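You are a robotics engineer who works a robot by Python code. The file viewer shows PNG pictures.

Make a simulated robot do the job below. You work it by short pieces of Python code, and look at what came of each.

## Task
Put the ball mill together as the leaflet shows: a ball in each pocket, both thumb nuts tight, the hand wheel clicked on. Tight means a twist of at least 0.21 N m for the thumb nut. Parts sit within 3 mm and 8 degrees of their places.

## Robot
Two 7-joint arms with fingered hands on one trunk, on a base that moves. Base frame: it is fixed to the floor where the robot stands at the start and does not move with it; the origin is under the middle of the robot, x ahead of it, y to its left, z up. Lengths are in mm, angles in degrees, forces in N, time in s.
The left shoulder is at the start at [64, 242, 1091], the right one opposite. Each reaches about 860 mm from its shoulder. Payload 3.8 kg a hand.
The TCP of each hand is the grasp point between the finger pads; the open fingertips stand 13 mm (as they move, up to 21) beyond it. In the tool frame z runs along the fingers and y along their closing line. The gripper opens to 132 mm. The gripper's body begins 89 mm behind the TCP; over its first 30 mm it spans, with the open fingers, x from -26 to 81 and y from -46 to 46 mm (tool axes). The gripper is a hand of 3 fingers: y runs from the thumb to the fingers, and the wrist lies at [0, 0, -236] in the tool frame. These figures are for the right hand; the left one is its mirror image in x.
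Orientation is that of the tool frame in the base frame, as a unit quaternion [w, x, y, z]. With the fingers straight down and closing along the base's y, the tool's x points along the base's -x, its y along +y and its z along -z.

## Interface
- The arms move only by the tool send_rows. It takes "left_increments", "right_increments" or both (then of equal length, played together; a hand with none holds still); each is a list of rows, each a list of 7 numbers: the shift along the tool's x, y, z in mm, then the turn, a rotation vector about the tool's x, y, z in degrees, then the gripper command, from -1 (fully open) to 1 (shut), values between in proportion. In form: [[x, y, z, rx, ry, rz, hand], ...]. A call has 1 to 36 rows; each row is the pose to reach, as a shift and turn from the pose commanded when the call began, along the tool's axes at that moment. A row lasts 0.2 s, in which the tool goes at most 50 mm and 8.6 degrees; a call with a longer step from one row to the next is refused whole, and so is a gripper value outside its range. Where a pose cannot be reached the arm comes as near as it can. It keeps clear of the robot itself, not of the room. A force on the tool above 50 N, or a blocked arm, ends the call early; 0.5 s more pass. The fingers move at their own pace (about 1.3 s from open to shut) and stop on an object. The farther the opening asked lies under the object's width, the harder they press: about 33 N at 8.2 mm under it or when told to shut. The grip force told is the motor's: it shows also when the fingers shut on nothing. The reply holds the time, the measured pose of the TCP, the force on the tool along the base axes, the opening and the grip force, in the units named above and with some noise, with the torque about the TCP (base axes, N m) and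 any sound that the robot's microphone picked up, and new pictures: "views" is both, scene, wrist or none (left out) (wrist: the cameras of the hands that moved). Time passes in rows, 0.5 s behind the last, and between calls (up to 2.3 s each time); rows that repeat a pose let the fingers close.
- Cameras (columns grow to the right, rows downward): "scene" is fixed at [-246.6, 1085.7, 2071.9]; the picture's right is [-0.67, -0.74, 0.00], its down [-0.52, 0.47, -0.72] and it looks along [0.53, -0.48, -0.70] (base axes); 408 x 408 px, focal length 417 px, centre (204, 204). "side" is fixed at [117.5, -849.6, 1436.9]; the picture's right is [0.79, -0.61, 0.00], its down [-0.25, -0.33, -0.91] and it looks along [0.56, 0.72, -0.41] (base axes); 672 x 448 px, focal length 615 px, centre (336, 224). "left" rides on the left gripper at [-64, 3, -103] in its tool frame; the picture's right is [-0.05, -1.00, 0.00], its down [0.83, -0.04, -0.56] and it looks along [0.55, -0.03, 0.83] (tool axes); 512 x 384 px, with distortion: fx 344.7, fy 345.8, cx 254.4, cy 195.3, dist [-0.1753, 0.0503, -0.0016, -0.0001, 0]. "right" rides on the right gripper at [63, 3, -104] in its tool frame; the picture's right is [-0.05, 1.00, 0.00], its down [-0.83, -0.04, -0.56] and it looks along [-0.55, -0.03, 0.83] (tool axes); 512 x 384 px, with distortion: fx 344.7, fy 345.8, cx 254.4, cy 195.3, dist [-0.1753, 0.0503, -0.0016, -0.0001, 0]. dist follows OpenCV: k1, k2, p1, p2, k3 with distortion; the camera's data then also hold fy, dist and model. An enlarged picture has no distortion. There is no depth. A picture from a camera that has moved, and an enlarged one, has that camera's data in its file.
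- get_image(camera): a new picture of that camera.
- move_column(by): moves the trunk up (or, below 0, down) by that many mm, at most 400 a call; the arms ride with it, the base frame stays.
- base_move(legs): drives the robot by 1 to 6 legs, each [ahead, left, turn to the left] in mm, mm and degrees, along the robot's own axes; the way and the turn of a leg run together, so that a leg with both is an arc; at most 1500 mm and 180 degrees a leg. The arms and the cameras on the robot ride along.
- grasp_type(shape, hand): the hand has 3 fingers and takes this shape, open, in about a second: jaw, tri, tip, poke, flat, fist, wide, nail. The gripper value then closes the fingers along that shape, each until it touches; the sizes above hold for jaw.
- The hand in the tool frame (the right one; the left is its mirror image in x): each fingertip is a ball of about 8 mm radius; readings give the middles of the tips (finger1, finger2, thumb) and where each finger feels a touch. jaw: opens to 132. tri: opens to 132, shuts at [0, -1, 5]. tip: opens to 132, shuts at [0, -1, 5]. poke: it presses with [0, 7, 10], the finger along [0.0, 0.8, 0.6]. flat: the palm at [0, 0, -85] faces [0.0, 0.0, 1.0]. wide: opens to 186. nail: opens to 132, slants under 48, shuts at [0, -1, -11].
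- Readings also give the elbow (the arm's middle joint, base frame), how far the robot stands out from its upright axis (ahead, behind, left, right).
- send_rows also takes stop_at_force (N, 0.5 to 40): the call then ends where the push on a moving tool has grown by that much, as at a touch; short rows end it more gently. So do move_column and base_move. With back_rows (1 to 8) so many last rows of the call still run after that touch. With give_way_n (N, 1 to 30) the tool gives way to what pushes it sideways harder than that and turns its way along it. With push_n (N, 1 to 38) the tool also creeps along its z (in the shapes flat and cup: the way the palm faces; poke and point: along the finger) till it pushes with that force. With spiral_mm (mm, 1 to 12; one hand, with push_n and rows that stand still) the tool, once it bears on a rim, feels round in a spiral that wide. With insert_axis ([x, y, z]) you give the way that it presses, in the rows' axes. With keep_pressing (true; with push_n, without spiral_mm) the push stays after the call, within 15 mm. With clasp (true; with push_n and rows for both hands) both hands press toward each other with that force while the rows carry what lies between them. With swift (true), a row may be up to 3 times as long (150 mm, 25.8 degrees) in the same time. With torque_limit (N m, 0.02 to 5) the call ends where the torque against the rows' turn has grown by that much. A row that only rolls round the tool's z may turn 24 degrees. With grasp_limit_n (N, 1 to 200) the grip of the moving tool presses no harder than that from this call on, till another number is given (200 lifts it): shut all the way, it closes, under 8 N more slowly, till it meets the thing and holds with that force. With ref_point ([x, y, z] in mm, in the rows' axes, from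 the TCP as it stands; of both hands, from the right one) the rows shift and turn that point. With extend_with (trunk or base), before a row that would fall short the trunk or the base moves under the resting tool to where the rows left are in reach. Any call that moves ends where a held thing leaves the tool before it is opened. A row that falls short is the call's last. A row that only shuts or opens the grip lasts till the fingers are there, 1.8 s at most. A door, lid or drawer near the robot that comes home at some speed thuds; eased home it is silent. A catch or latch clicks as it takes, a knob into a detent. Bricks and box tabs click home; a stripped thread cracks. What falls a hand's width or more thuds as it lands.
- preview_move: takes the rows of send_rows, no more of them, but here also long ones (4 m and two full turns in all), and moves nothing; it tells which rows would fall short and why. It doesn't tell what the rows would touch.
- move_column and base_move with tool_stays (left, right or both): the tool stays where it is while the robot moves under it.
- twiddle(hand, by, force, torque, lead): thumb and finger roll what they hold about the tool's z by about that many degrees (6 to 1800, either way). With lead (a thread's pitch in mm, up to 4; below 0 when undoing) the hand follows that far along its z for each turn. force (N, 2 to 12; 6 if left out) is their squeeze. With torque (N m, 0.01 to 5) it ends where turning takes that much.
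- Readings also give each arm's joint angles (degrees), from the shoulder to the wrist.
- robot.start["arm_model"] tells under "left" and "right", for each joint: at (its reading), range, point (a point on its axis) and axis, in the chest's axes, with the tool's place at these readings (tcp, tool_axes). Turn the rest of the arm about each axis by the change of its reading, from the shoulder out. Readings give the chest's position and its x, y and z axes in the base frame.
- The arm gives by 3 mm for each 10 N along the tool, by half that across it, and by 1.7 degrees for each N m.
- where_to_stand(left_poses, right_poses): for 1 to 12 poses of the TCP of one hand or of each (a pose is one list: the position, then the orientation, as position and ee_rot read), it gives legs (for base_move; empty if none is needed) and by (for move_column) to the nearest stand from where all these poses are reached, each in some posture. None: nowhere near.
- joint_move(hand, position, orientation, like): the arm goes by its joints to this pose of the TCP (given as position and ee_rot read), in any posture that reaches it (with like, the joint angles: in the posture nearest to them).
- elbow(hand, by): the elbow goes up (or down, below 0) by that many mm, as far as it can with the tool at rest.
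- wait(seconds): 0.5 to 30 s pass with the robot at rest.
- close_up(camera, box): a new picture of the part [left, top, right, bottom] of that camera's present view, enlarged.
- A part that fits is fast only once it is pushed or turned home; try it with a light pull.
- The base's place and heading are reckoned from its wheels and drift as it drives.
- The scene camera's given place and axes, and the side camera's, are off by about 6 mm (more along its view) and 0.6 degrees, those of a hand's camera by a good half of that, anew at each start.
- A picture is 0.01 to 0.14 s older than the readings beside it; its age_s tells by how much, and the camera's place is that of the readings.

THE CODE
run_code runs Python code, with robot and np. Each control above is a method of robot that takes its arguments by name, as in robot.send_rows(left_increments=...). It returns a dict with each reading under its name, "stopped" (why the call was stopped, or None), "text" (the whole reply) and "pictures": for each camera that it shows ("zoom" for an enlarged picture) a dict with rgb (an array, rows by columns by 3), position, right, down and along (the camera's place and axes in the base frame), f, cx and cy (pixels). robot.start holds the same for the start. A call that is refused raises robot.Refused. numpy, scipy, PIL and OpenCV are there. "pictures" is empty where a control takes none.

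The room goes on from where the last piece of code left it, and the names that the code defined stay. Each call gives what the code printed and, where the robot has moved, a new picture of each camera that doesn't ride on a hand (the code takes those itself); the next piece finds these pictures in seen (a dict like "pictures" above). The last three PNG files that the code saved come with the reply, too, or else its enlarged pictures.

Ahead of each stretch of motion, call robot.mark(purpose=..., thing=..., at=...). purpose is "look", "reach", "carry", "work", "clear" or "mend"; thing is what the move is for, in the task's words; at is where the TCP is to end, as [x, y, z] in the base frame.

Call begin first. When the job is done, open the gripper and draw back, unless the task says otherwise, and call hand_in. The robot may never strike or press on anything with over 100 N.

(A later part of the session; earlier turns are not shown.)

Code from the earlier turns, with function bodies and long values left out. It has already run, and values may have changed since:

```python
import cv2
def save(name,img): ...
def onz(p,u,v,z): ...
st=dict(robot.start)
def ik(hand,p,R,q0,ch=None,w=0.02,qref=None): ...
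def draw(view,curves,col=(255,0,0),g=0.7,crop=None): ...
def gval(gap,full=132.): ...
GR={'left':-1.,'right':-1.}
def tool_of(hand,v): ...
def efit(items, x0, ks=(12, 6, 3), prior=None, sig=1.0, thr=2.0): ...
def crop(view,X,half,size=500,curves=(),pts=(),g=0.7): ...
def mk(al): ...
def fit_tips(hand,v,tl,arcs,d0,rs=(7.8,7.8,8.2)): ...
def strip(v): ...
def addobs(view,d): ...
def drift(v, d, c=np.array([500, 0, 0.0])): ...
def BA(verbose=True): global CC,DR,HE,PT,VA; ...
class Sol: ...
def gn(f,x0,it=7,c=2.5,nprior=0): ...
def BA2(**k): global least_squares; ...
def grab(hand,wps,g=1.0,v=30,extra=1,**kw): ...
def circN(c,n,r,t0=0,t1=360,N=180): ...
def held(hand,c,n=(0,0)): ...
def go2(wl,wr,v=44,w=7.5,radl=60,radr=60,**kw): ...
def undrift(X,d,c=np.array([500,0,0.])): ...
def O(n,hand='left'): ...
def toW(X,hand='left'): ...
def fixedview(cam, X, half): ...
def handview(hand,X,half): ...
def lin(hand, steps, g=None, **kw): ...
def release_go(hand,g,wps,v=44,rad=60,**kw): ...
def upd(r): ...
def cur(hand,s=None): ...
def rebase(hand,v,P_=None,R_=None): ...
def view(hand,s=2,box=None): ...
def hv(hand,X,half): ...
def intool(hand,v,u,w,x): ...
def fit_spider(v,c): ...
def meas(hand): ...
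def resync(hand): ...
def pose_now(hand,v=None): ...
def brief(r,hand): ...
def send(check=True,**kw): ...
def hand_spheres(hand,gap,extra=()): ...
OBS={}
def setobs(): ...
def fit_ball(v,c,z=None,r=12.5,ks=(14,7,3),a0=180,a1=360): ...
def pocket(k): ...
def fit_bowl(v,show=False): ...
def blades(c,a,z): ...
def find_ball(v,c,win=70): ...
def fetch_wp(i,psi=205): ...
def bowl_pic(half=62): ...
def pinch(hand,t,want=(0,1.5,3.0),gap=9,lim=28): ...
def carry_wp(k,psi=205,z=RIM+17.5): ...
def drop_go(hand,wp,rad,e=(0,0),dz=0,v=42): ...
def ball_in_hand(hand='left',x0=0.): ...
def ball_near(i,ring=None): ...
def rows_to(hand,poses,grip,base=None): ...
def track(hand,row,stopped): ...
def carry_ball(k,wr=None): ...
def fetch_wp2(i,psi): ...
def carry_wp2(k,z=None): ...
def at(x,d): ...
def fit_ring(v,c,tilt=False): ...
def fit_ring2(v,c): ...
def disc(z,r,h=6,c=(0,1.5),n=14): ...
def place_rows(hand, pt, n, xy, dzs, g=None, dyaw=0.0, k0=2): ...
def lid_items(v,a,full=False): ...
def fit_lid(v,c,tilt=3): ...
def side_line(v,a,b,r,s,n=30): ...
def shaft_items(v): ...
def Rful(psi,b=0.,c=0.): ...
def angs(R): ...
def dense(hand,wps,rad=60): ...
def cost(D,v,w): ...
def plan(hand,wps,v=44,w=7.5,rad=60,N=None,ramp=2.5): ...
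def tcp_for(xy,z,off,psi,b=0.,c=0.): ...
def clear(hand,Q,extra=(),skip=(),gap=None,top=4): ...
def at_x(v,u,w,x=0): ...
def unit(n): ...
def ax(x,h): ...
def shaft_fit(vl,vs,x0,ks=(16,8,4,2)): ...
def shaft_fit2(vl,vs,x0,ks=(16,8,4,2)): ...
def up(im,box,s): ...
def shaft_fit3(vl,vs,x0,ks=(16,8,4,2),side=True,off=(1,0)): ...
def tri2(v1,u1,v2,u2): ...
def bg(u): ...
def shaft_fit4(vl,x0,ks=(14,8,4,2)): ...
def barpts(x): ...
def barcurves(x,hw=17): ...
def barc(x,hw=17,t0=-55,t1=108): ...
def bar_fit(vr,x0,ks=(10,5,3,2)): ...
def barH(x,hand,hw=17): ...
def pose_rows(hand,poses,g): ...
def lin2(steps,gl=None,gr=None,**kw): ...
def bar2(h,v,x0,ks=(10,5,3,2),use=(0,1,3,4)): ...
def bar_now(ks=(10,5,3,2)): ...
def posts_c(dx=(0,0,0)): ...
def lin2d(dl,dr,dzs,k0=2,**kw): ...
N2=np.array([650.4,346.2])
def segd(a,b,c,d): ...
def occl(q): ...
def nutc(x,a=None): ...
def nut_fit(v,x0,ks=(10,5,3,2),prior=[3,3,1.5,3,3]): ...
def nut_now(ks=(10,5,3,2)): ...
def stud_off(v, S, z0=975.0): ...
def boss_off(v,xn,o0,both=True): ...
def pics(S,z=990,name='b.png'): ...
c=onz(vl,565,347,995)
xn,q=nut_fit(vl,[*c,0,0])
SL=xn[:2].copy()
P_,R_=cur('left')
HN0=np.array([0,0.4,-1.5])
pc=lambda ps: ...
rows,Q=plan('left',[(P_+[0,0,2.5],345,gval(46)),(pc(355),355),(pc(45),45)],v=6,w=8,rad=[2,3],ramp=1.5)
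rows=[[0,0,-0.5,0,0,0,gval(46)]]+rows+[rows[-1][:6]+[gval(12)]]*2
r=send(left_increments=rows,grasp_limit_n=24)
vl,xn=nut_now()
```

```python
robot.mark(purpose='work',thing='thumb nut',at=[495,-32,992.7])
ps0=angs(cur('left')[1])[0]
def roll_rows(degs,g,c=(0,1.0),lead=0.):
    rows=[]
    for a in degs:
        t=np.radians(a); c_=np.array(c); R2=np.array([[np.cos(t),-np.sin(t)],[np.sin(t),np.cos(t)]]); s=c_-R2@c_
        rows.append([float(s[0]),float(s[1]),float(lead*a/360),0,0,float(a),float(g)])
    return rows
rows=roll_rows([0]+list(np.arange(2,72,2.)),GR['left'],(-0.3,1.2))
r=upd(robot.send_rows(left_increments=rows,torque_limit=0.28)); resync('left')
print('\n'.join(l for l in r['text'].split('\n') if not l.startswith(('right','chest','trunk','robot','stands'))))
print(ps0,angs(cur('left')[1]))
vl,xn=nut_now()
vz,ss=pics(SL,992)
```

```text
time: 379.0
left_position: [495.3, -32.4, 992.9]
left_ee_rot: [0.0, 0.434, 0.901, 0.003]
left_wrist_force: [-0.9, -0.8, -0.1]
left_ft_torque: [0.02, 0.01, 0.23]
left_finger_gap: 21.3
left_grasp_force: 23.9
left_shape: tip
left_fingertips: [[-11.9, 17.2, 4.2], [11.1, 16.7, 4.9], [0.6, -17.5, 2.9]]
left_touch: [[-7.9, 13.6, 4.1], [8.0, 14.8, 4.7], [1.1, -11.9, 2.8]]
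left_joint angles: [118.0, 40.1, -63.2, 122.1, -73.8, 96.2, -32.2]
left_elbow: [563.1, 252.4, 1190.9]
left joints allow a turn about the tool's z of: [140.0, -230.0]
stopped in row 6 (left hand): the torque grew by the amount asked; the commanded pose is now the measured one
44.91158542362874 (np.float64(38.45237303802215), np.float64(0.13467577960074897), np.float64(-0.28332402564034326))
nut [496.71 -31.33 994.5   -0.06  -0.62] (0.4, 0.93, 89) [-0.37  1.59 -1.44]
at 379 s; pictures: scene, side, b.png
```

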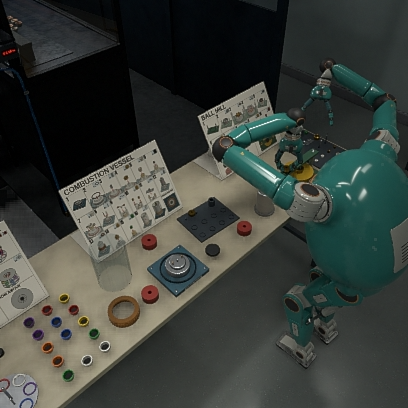

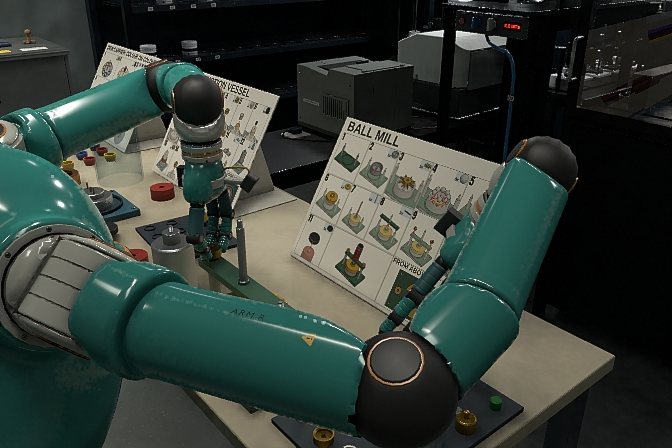

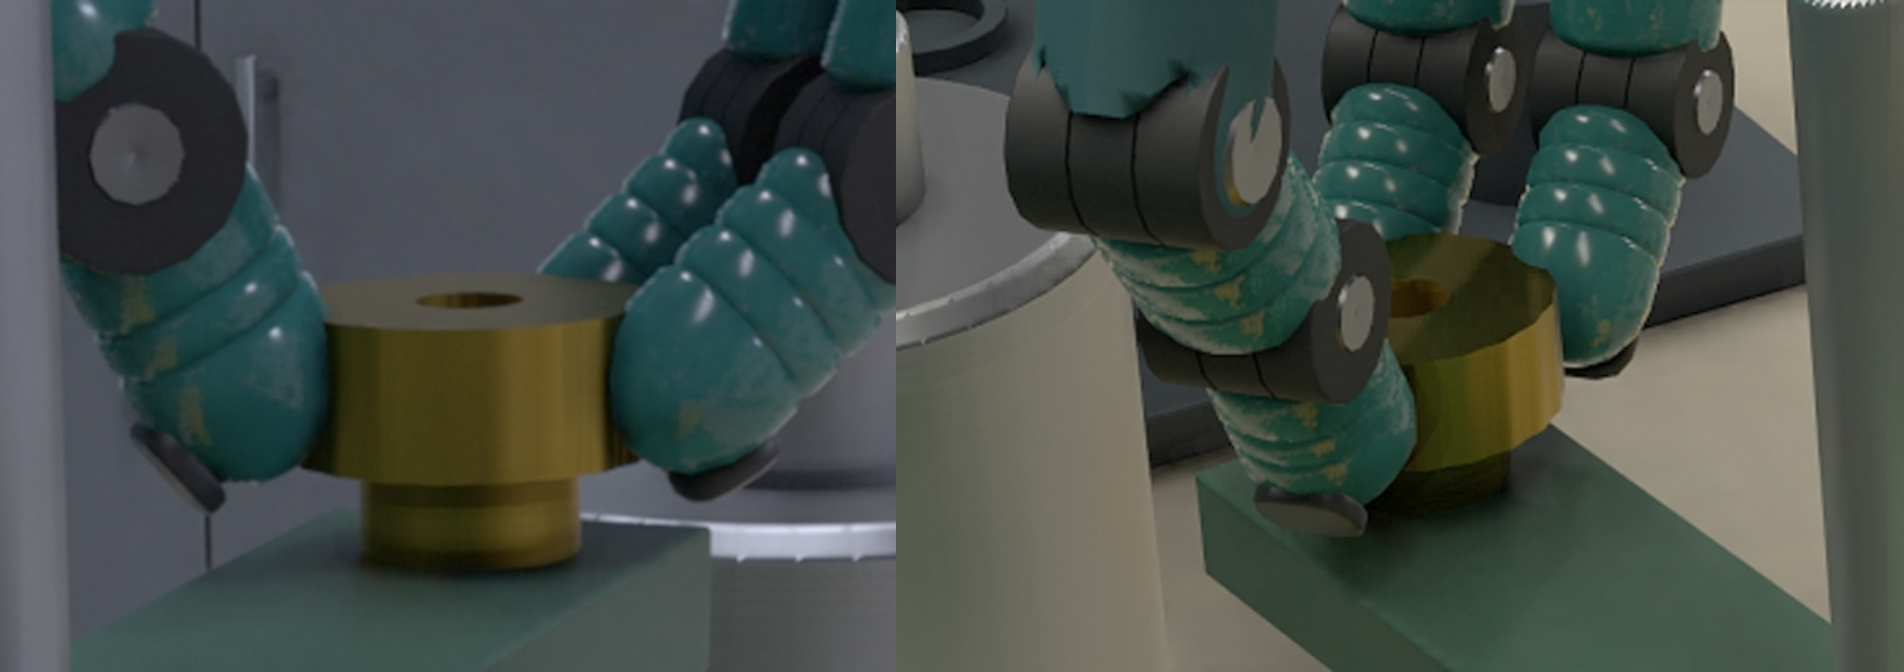

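```python
OBS['studL']=[495.3,-31,15,995]; OBS['barC']=[498.5,-126,17,975]
P_,R_=cur('left'); GR['left']=gval(44)
pN=tcp_for(N2,878.5,[0,1.0,0],177)
rows,Q=plan('left',[(P_+[0,0,45],50,gval(44)),([585,120,1040],125),(pN+[-3,-10,75],174),(pN+[0,0,24],177)],v=44,w=8.2,rad=[20,80,35],ramp=3)
print(len(rows),clear('left',Q,top=5,skip=('studL','postL')))
rows=[[0,0,0,0,0,0,gval(44)]]+rows
robot.mark(purpose='reach',thing='thumb nut',at=[float(v) for v in pN])
r=send(left_increments=rows,grasp_limit_n=14)
vl=view('left',2)
xn,q=nut_fit(vl,[*N2,880,0,0],ks=(16,8,4,2),prior=[4,4,0.7,1,1]); print(xn,q,held('left',xn[:3])[0])
save('a.png',draw(vl,nutc(xn)))
vz,ss=pics(SL,992)
```

```text
21 [('nut2', (14.2, [651, 346, 902])), ('shaft top', (29.3, [495, -32, 993])), ('leaf1', (43.5, [651, 346, 902])), ('barC', (54.7, [495, -32, 993])), ('vessel pin', (54.8, [544, 50, 1039]))]
t=384.7 L pos=[654.9, 346.1, 902.6] F=[-0.2, 0.1, 0.2] T=[0.02, 0.02, 0.02] gap=44.7 grip=0.0 q=[99, 92, -78, 104, -80, 81, 31]
   est [653.53 346.27 901.99] yaw 176.9 innov [ 3.24  0.19 -0.77]
[649.44 346.83 878.9    0.11   0.11] (0.26, 0.99, 101) [-0.34  4.11 23.1 ]
at 385 s; pictures: scene, side, a.png, b.png
```

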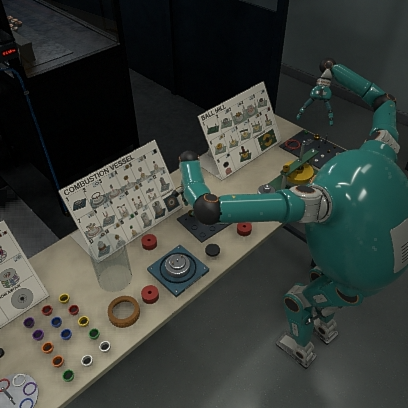

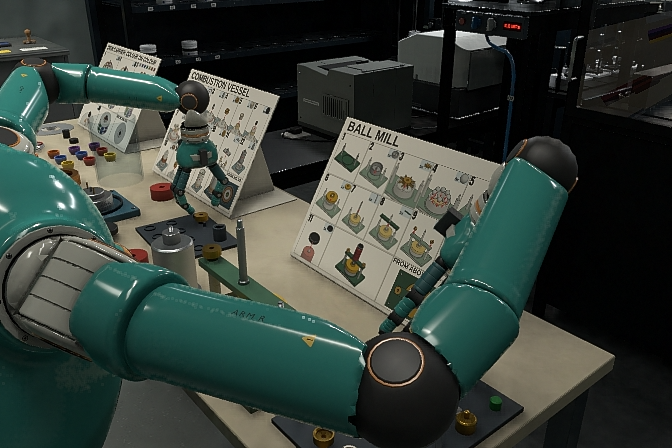

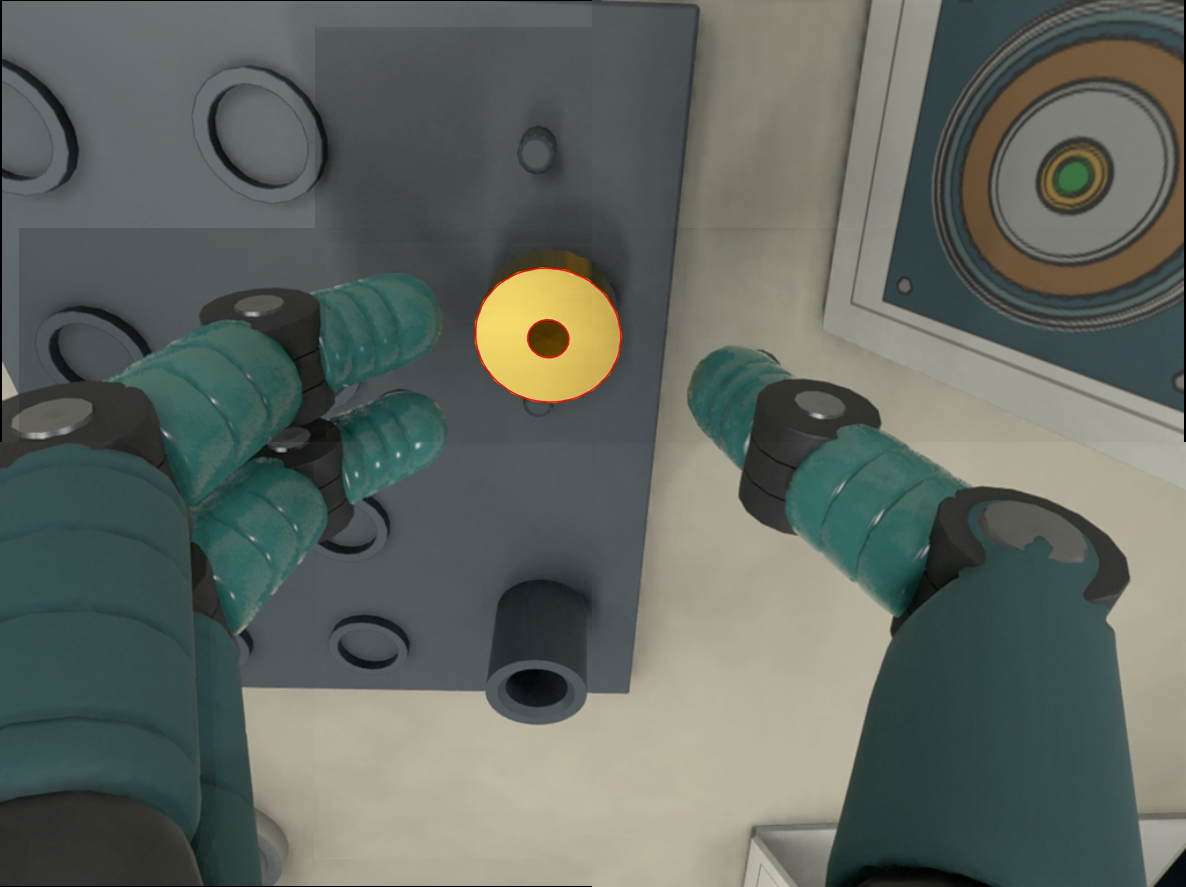

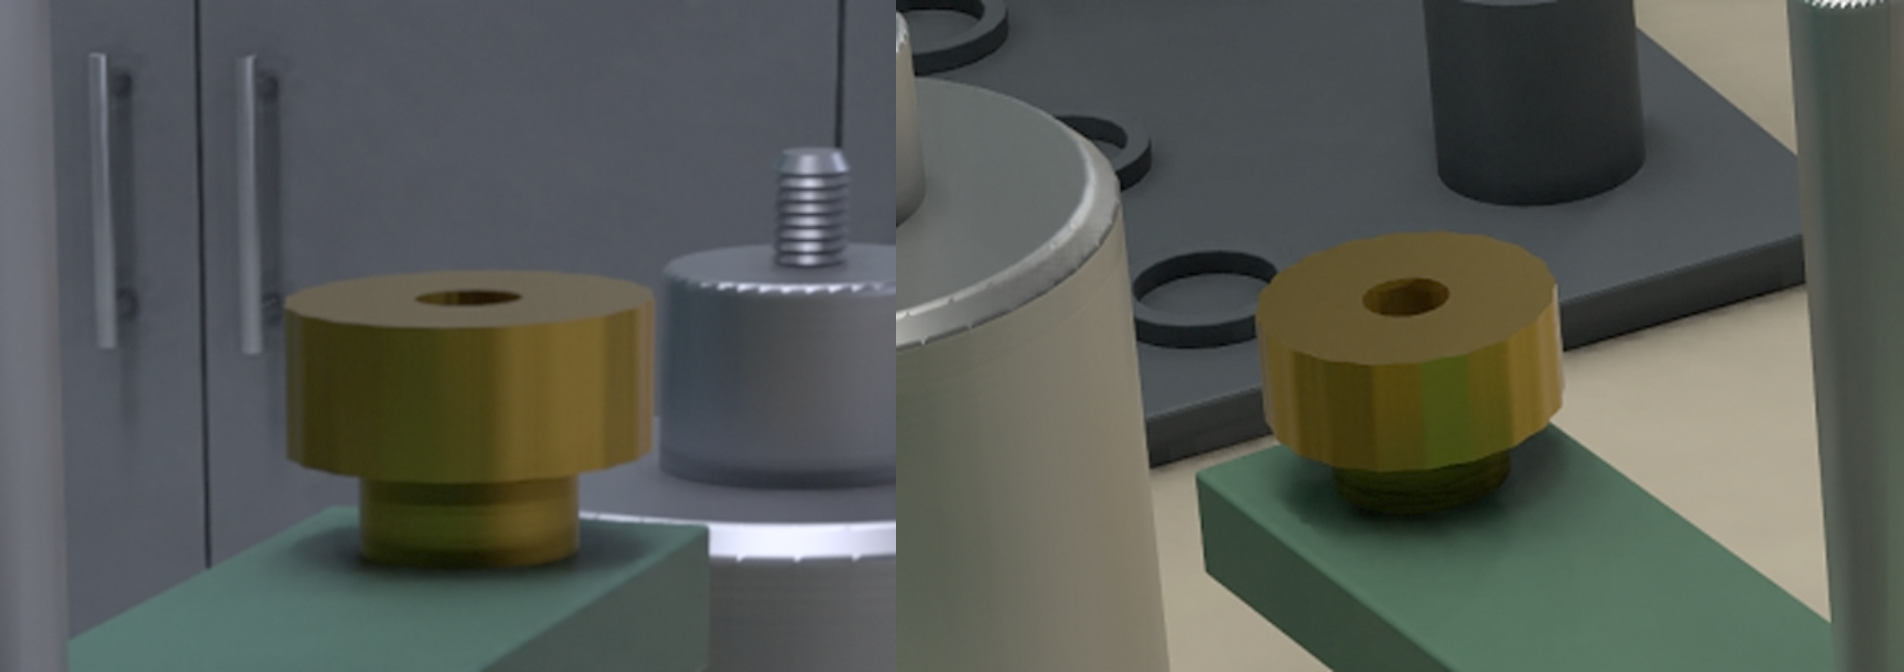

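```python
N2=xn[:2].copy(); pN=tcp_for(N2,xn[2]-1.2,[0,0.9,0],177)
robot.mark(purpose='reach',thing='thumb nut',at=[float(v) for v in pN])
rows,Q=plan('left',[(pN+[0,0,12],177),(pN,177)],v=8,rad=5); rows+=[rows[-1][:6]+[gval(16)]]*2
r=send(left_increments=rows,grasp_limit_n=14)
vl,xn=nut_now(); HN=held('left',xn[:3])[0]
save('a.png',draw(vl,nutc(xn)))
SR=np.array([502.3,-220.8]); P_=cur('left')[0]; del OBS['nut2']
pH=tcp_for(SR,987.6+20+6,HN,218)
rows,Q=plan('left',[(P_+[0,0,60],177),([625,180,1010],185),([612,-170,1035],208),(pH+[14,-3,18],217),(pH,218)],v=44,rad=[30,80,70,16],ramp=4)
print(len(rows),clear('left',Q,extra=[[0,0,11,8],[0,0,4,12]],top=6))
print(robot.preview_move(left_increments=rows)['text'])
q=np.array(st['left_joint angles'])
for q_ in Q: q,e,el=ik('left',q_[:3],Rful(q_[3]),q,qref=q)
print(q.round(),el)
```

```text
t=387.2 L pos=[649.4, 346.3, 877.7] F=[0.4, -0.3, 0.4] Fm=[0.19, 0.22, 0.12] T=[0.01, 0.0, 0.02] gap=23.3 grip=14.1 touch=[[-6.6, 14.1, 3.1], [7.3, 14.4, 4.1], [-0.4, -11.6, 3.2]] q=[96, 92, -79, 106, -82, 78, 32]
   est [650.17 346.35 877.27] yaw 176.9 innov [-0.4  -0.99 -0.97]
nut [648.04 347.45 879.92  -1.33   0.48] (0.34, 0.94, 88) [-0.98  2.18 -2.65]
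20 [('studR', (4.0, [505, -220, 1011])), ('postR', (28.0, [505, -220, 1011])), ('leaf1', (34.4, [650, 346, 877])), ('shaft top', (39.0, [505, -220, 1011])), ('holder', (59.7, [641, 285, 964])), ('barC', (66.5, [505, -220, 1011]))]
every row is in reach
left fingertips at the last pose, as now bent (base frame): [[481.0, -221.0, 1008.0], [496.0, -240.0, 1007.0], [517.0, -208.0, 1009.0]]
[139.  12. -77.  82. -67.  87. 137.] [ 524.45   78.09 1251.34]
at 387 s; pictures: scene, side, a.png
```

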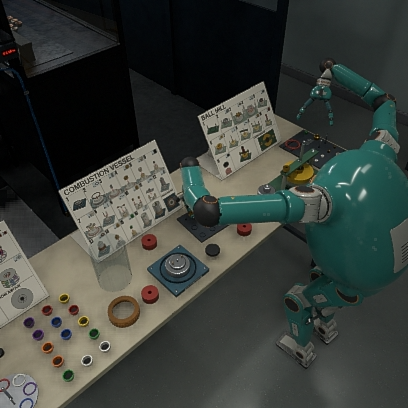

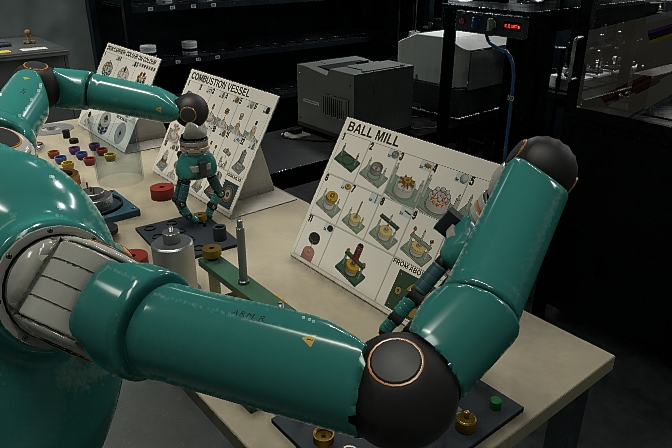

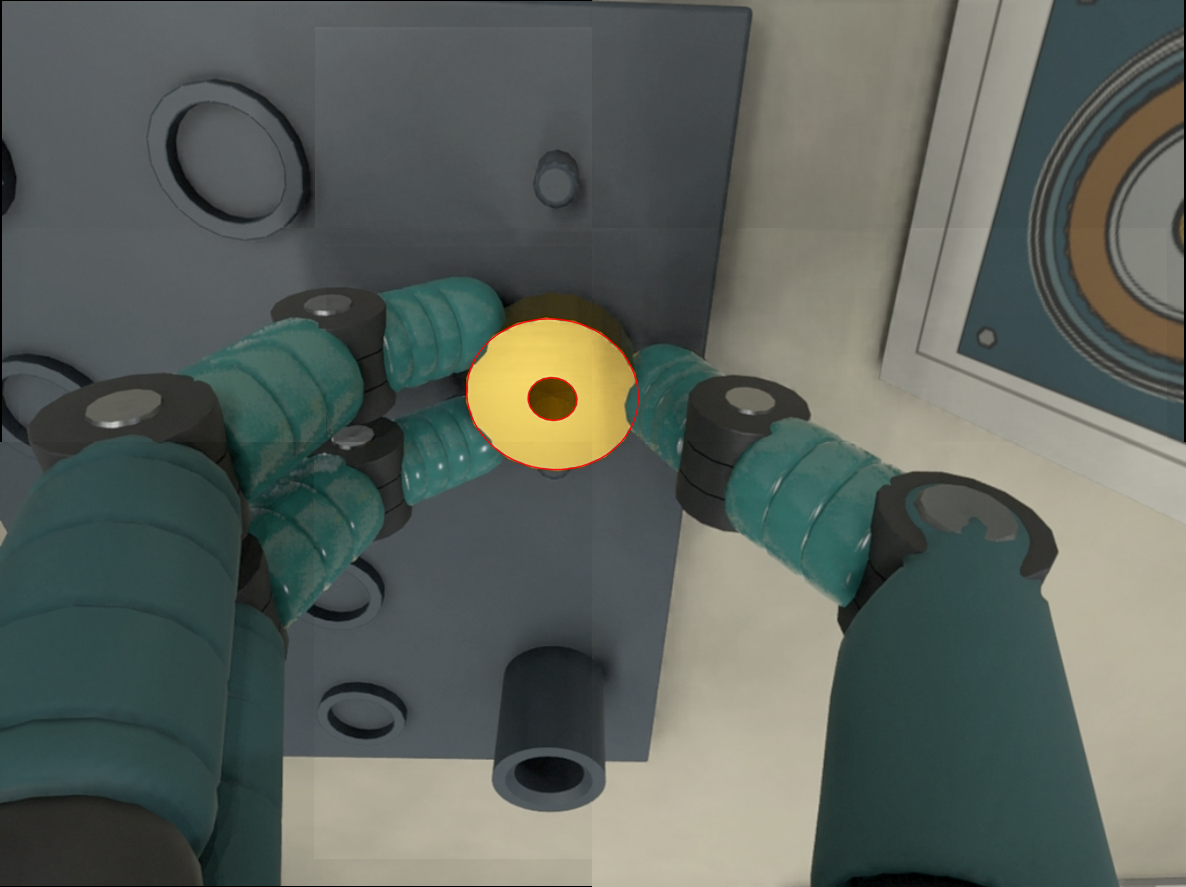

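```python
pH=tcp_for(SR,987.6+20+8,HN,218)
rows,Q=plan('left',[(P_+[0,0,60],177),([625,180,1010],185),([612,-170,1038],208),(pH+[12,-3,18],217),(pH,218)],v=44,rad=[30,80,70,16],ramp=4)
robot.mark(purpose='carry',thing='thumb nut',at=[float(v) for v in pH])
r=send(left_increments=rows); print(r['left_elbow'])
vl,xn=nut_now(); HN=held('left',xn[:3])[0]
save('a.png',draw(vl,nutc(xn)+[circN(np.r_[SR,z],[0,0],r_,0,360,40) for z,r_ in[(987.6,3.2),(975,5)]]))
vz,ss=pics(SR,992)
```

```text
t=391.9 L pos=[502.4, -219.5, 1012.9] F=[0.2, 0.4, -0.9] T=[-0.02, 0.01, -0.02] gap=22.7 grip=14.0 touch=[[-7.1, 14.3, 4.8], [6.8, 13.7, 4.9], [0.6, -11.8, 3.4]] q=[138, 12, -76, 83, -67, 87, 137]
   est [ 502.86 -220.14 1013.37] yaw 217.9 innov [-2.55  0.12  0.61]
[523.5, 79.7, 1251.0]
nut [ 501.04 -220.91 1015.55   -0.1    -1.62] (0.46, 0.93, 89) [-0.52  1.91 -2.18]
at 392 s; pictures: scene, side, a.png, b.png
```

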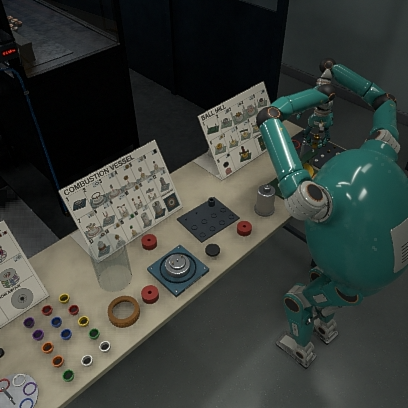

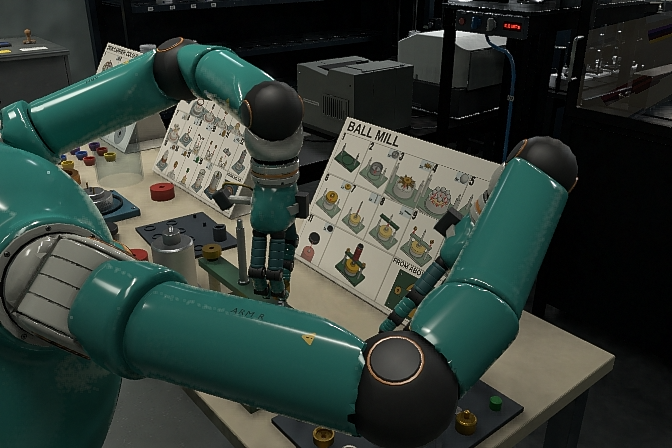

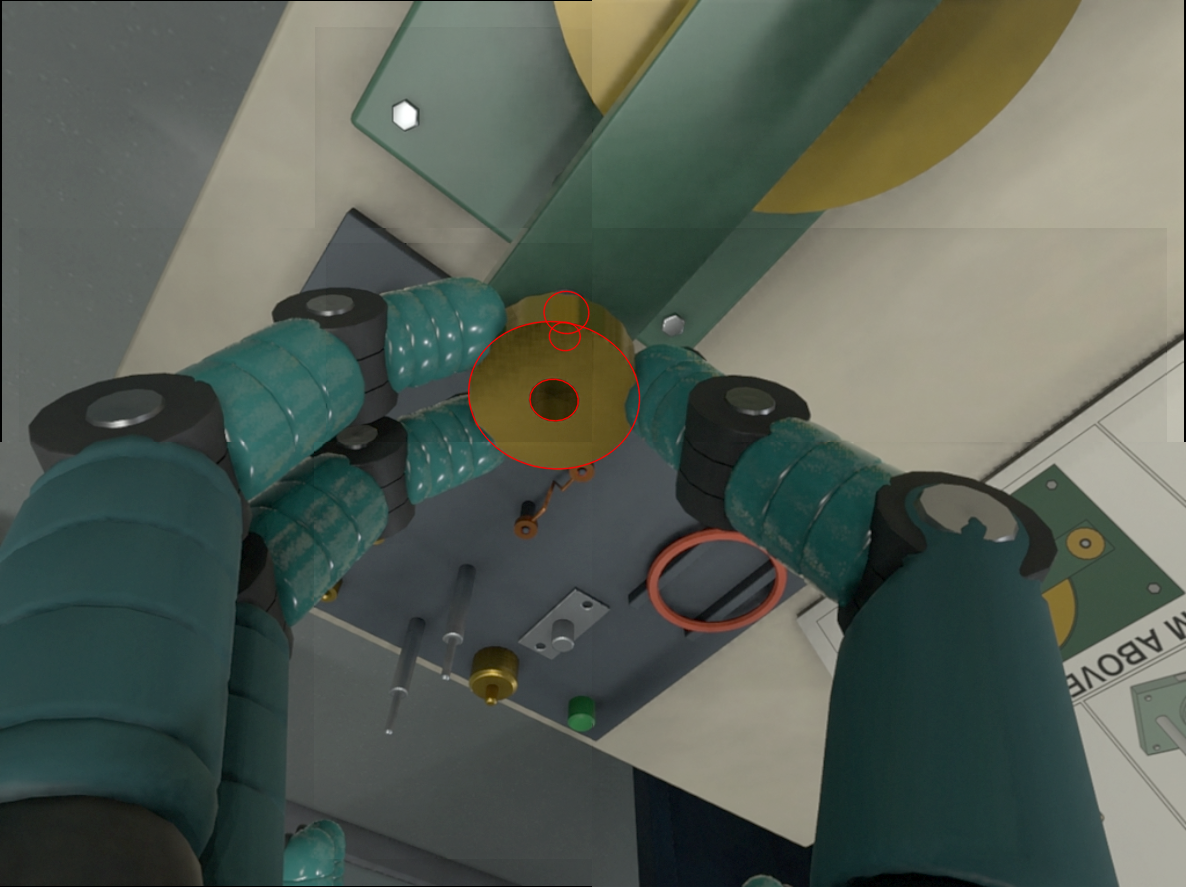

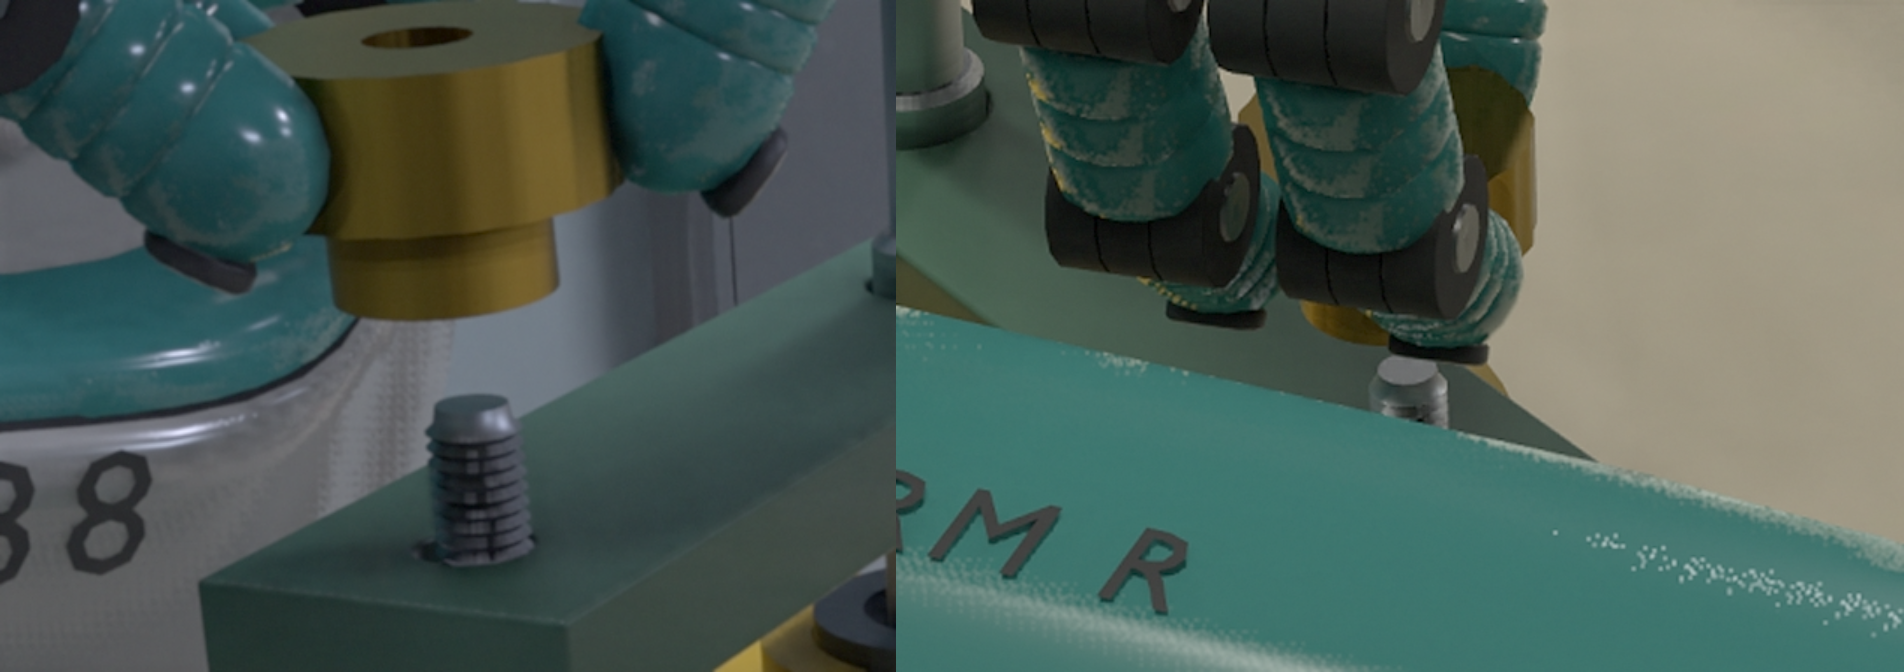

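```python
x_=xn.copy(); x_[3:5]=0
ys,q,c1,o0=stud_off(vz,SR); 
def nut_side(v,xn,o0):
    d=xn[:3]-v['position']; az=np.degrees(np.arctan2(d[1],d[0])); lat=np.array([np.sin(np.radians(az)),-np.cos(np.radians(az)),0]); fw=np.array([np.cos(np.radians(az)),np.sin(np.radians(az)),0])
    def X(y):
        n=y[2]*lat[:2]; return np.r_[xn[:3]+o0+y[0]*lat+[0,0,y[1]]+20*np.radians(1)*np.r_[n,0],n]
    it=[(v,lambda y,s=s:side_line(v,ax(X(y),15.5),ax(X(y),19),9,s,10)) for s in(1,-1)]+[(v,lambda y:circN(ax(X(y),20),X(y)[3:5],9,az+120,az+240,20)),(v,lambda y:circN(ax(X(y),0),X(y)[3:5],4.2,0,360,24)),(v,lambda y:circN(ax(X(y),0),X(y)[3:5],14.8,az+140,az+220,20))]
    y,q,E=efit(it,[0,0,0],ks=(20,10,5,3),prior=[3,3,3]); return y,q,[i[1](y) for i in it],lat
yb,q2,c2,lat=nut_side(vz,x_,o0); rel1=(x_[:2]-SR)@lat[:2]+yb[0]; print(ys,q,yb,q2,lat,rel1)
# side camera: stud tip and nut rim
o=lambda y:y[0]*ss['right']+y[1]*ss['down']
it=[(ss,lambda y:circN(np.r_[SR,987.6]+o(y),[0,0],3,0,360,24))]+[(ss,lambda y,s=s:side_line(ss,np.r_[SR,982]+o(y),np.r_[SR,984.5]+o(y),3.95,s,8)) for s in(1,-1)]
y1,q1,_=efit(it,[0,0],ks=(10,5,2)); o1=o(y1); print(y1,q1)
it2=[(ss,lambda y:side_line(ss,ax(x_,1)+o1+o(y),ax(x_,11)+o1+o(y),14.85,1,14)),(ss,lambda y:circN(ax(x_,0)+o1+o(y),[0,0],14.8,-25,20,14)),(ss,lambda y:circN(ax(x_,20)+o1+o(y),[0,0],9,160,215,14))]
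y2,q2,_=efit(it2,[0,0],ks=(10,5,2)); d=np.r_[SR,0]-ss['position']; lat2=np.array([d[1],-d[0]])/np.hypot(*d[:2]); rel2=(x_[:2]-SR)@lat2+y2[0]; print(y2,q2,lat2,rel2)
off=np.linalg.solve(np.array([lat[:2],lat2]),[rel1,rel2]); print('nut minus stud',off,'left cam says',ax(xn,20)[:2]-SR)
save('b.png',np.hstack([cv2.resize(draw(vz,c1+c2)[::-1,::-1],(896,672)),cv2.resize(draw(ss,[i[1](y1) for i in it]+[i[1](y2) for i in it2]),(1008,672))]))
```

```text
[-0.85 -0.6   3.87] (0.21, 0.85, 60) [ 0.03  0.99 -1.29] (0.37, 0.76, 87) [0.82 0.57 0.  ] -1.0765624485114444
[ 0.59 -0.39] (0.26, 0.91, 35)
[-0.27 -0.69] (0.2, 0.93, 42) [ 0.85 -0.52] -1.2857465434324131
nut minus stud [-1.41  0.15] left cam says [-1.23  0.45]
at 392 s; pictures: b.png
```

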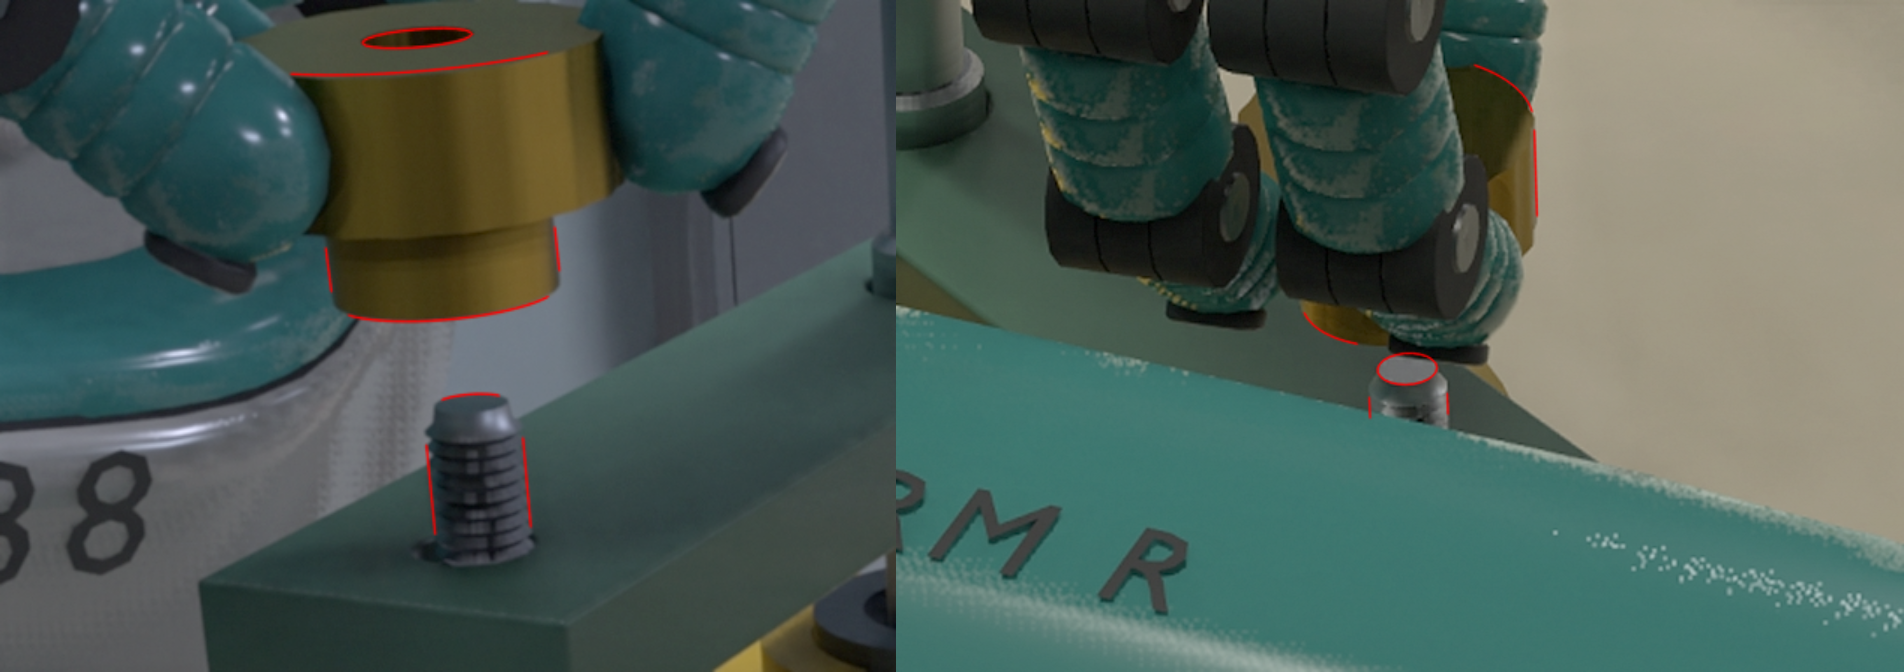

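```python
robot.mark(purpose='carry',thing='thumb nut',at=[504.2,-220.3,997.5])
z0=cur('left')[0][2]
r=lin('left',[(0.8,-0.15,-1.5)]+[(1.35,-0.25,-z) for z in(4,6.5,8.5,10.5,12.5,14,15,16,17,18,19)],stop_at_force=3)
print(r['stopped'],z0-cur('left')[0][2],[ (k,r[k]) for k in r if 'allow' in k])
vl,xn=nut_now(); HN=held('left',xn[:3])[0]
def nut_gap(S,z=992,name='b.png'):
    vz=hv('right',[*S,z],26); d=np.r_[S,0]-vz['position']; az=np.degrees(np.arctan2(d[1],d[0]))
    return vz,az
vz,ss=pics(SR,992)
print(robot.preview_move(left_increments=roll_rows([24*i for i in range(1,13)],0))['text'])
```

```text
t=394.9 L stopped=stopped in row 12 (left hand): the force on the tool changed by as much as was asked; the  pos=[504.7, -219.7, 996.9] F=[-0.5, 0.3, 0.9] T=[-0.01, 0.03, 0.01] gap=22.8 grip=14.3 touch=[[-8.2, 14.4, 3.8], [7.6, 12.8, 4.4], [-0.5, -11.6, 2.7]] q=[136, 12, -77, 84, -68, 86, 138]
   est [ 504.26 -219.82  997.18] yaw 217.9 innov [0.05 0.57 2.81]
stopped in row 12 (left hand): the force on the tool changed by as much as was asked; the commanded pose now lies on the row's line, as far along as the tool got 16.19275866063481 [("left joints allow a turn about the tool's z of", [310.0, -60.0])]
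nut [ 502.46 -220.24  999.68    0.25   -0.38] (0.48, 0.89, 95) [-0.77  1.69 -2.49]
every row is in reach
left fingertips at the last pose, as now bent (base frame): [[498.0, -240.0, 993.0], [520.0, -231.0, 992.0], [497.0, -202.0, 994.0]]
at 395 s; pictures: scene, side, b.png
```

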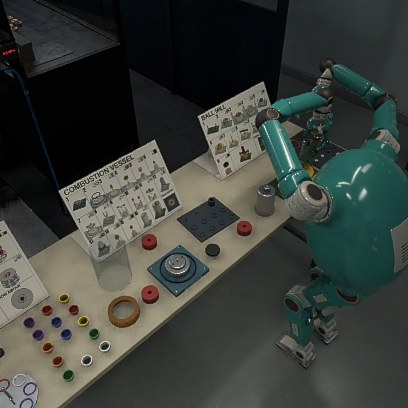

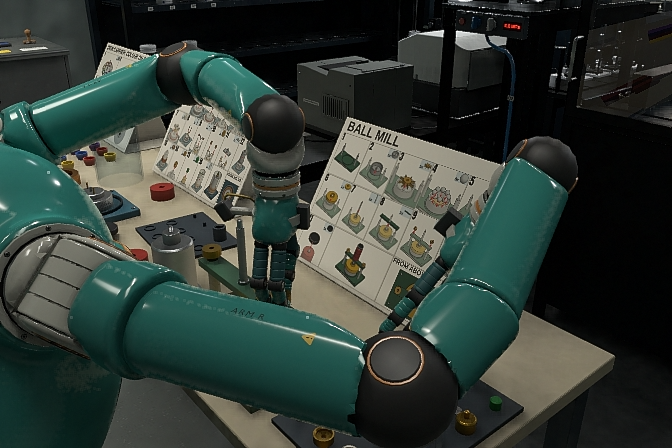

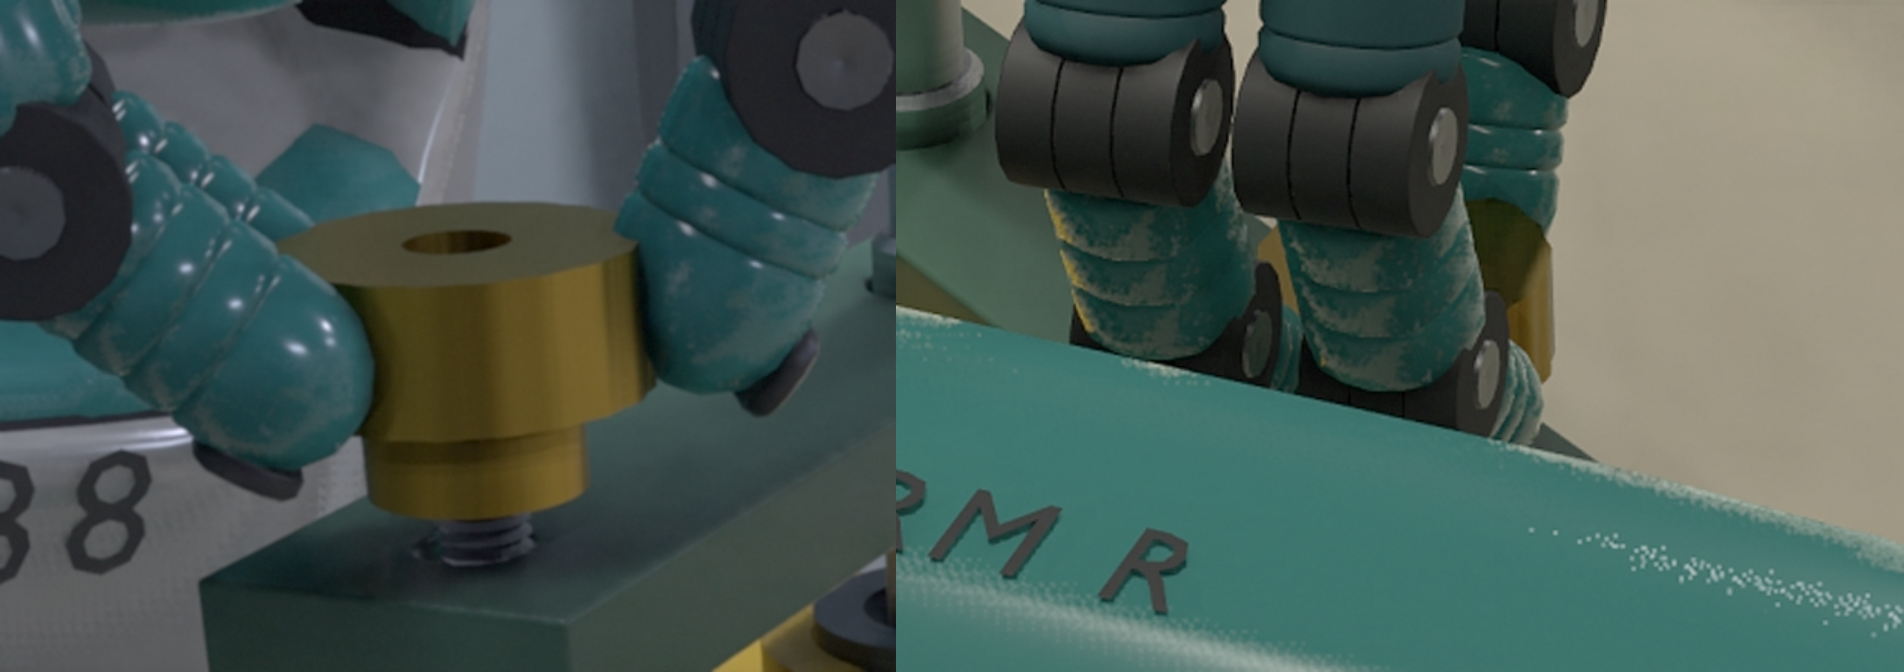

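```python
CN=(-0.5,1.4); STK=np.cumsum([9,19]+[23.6]*10+[16,8]); print(STK)
def short(r): print(' | '.join(l for l in r['text'].split('\n') if l.startswith(('time','left_pos','left_wrist','left_ft','left_finger_gap','left_grasp','left_touch','left_joint','left_elbow','stopped','sound','heard')) or 'sound' in l or 'click' in l or 'crack' in l))
robot.mark(purpose='work',thing='thumb nut',at=[502,-222,996])
try:
    r=upd(robot.send_rows(left_increments=roll_rows(STK,GR['left'],CN,1.25),torque_limit=0.15,grasp_limit_n=10)); resync('left'); short(r)
except robot.Refused as e: print('refused',e)
vl,xn=nut_now()
vz,ss=pics(SR,992)
```

```text
[  9.   28.   51.6  75.2  98.8 122.4 146.  169.6 193.2 216.8 240.4 264.  280.  288. ]
time: 398.1 | left_position: [503.5, -219.7, 996.3] | left_wrist_force: [1.4, -1.3, 0.9] | left_ft_torque: [-0.02, 0.0, 0.04] | left_finger_gap: 21.5 | left_grasp_force: 10.4 | left_touch: [[-8.6, 14.3, 5.0], [6.5, 13.3, 4.9], [0.8, -11.9, 3.5]] | left_joint angles: [125.0, 8.1, -64.1, 84.2, -81.9, 98.7, -146.6] | left_elbow: [543.9, 74.5, 1181.4]
nut [ 502.66 -220.94  998.47    0.4     0.39] (0.53, 0.84, 97) [-0.62  1.35 -2.05]
at 398 s; pictures: scene, side, b.png
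```

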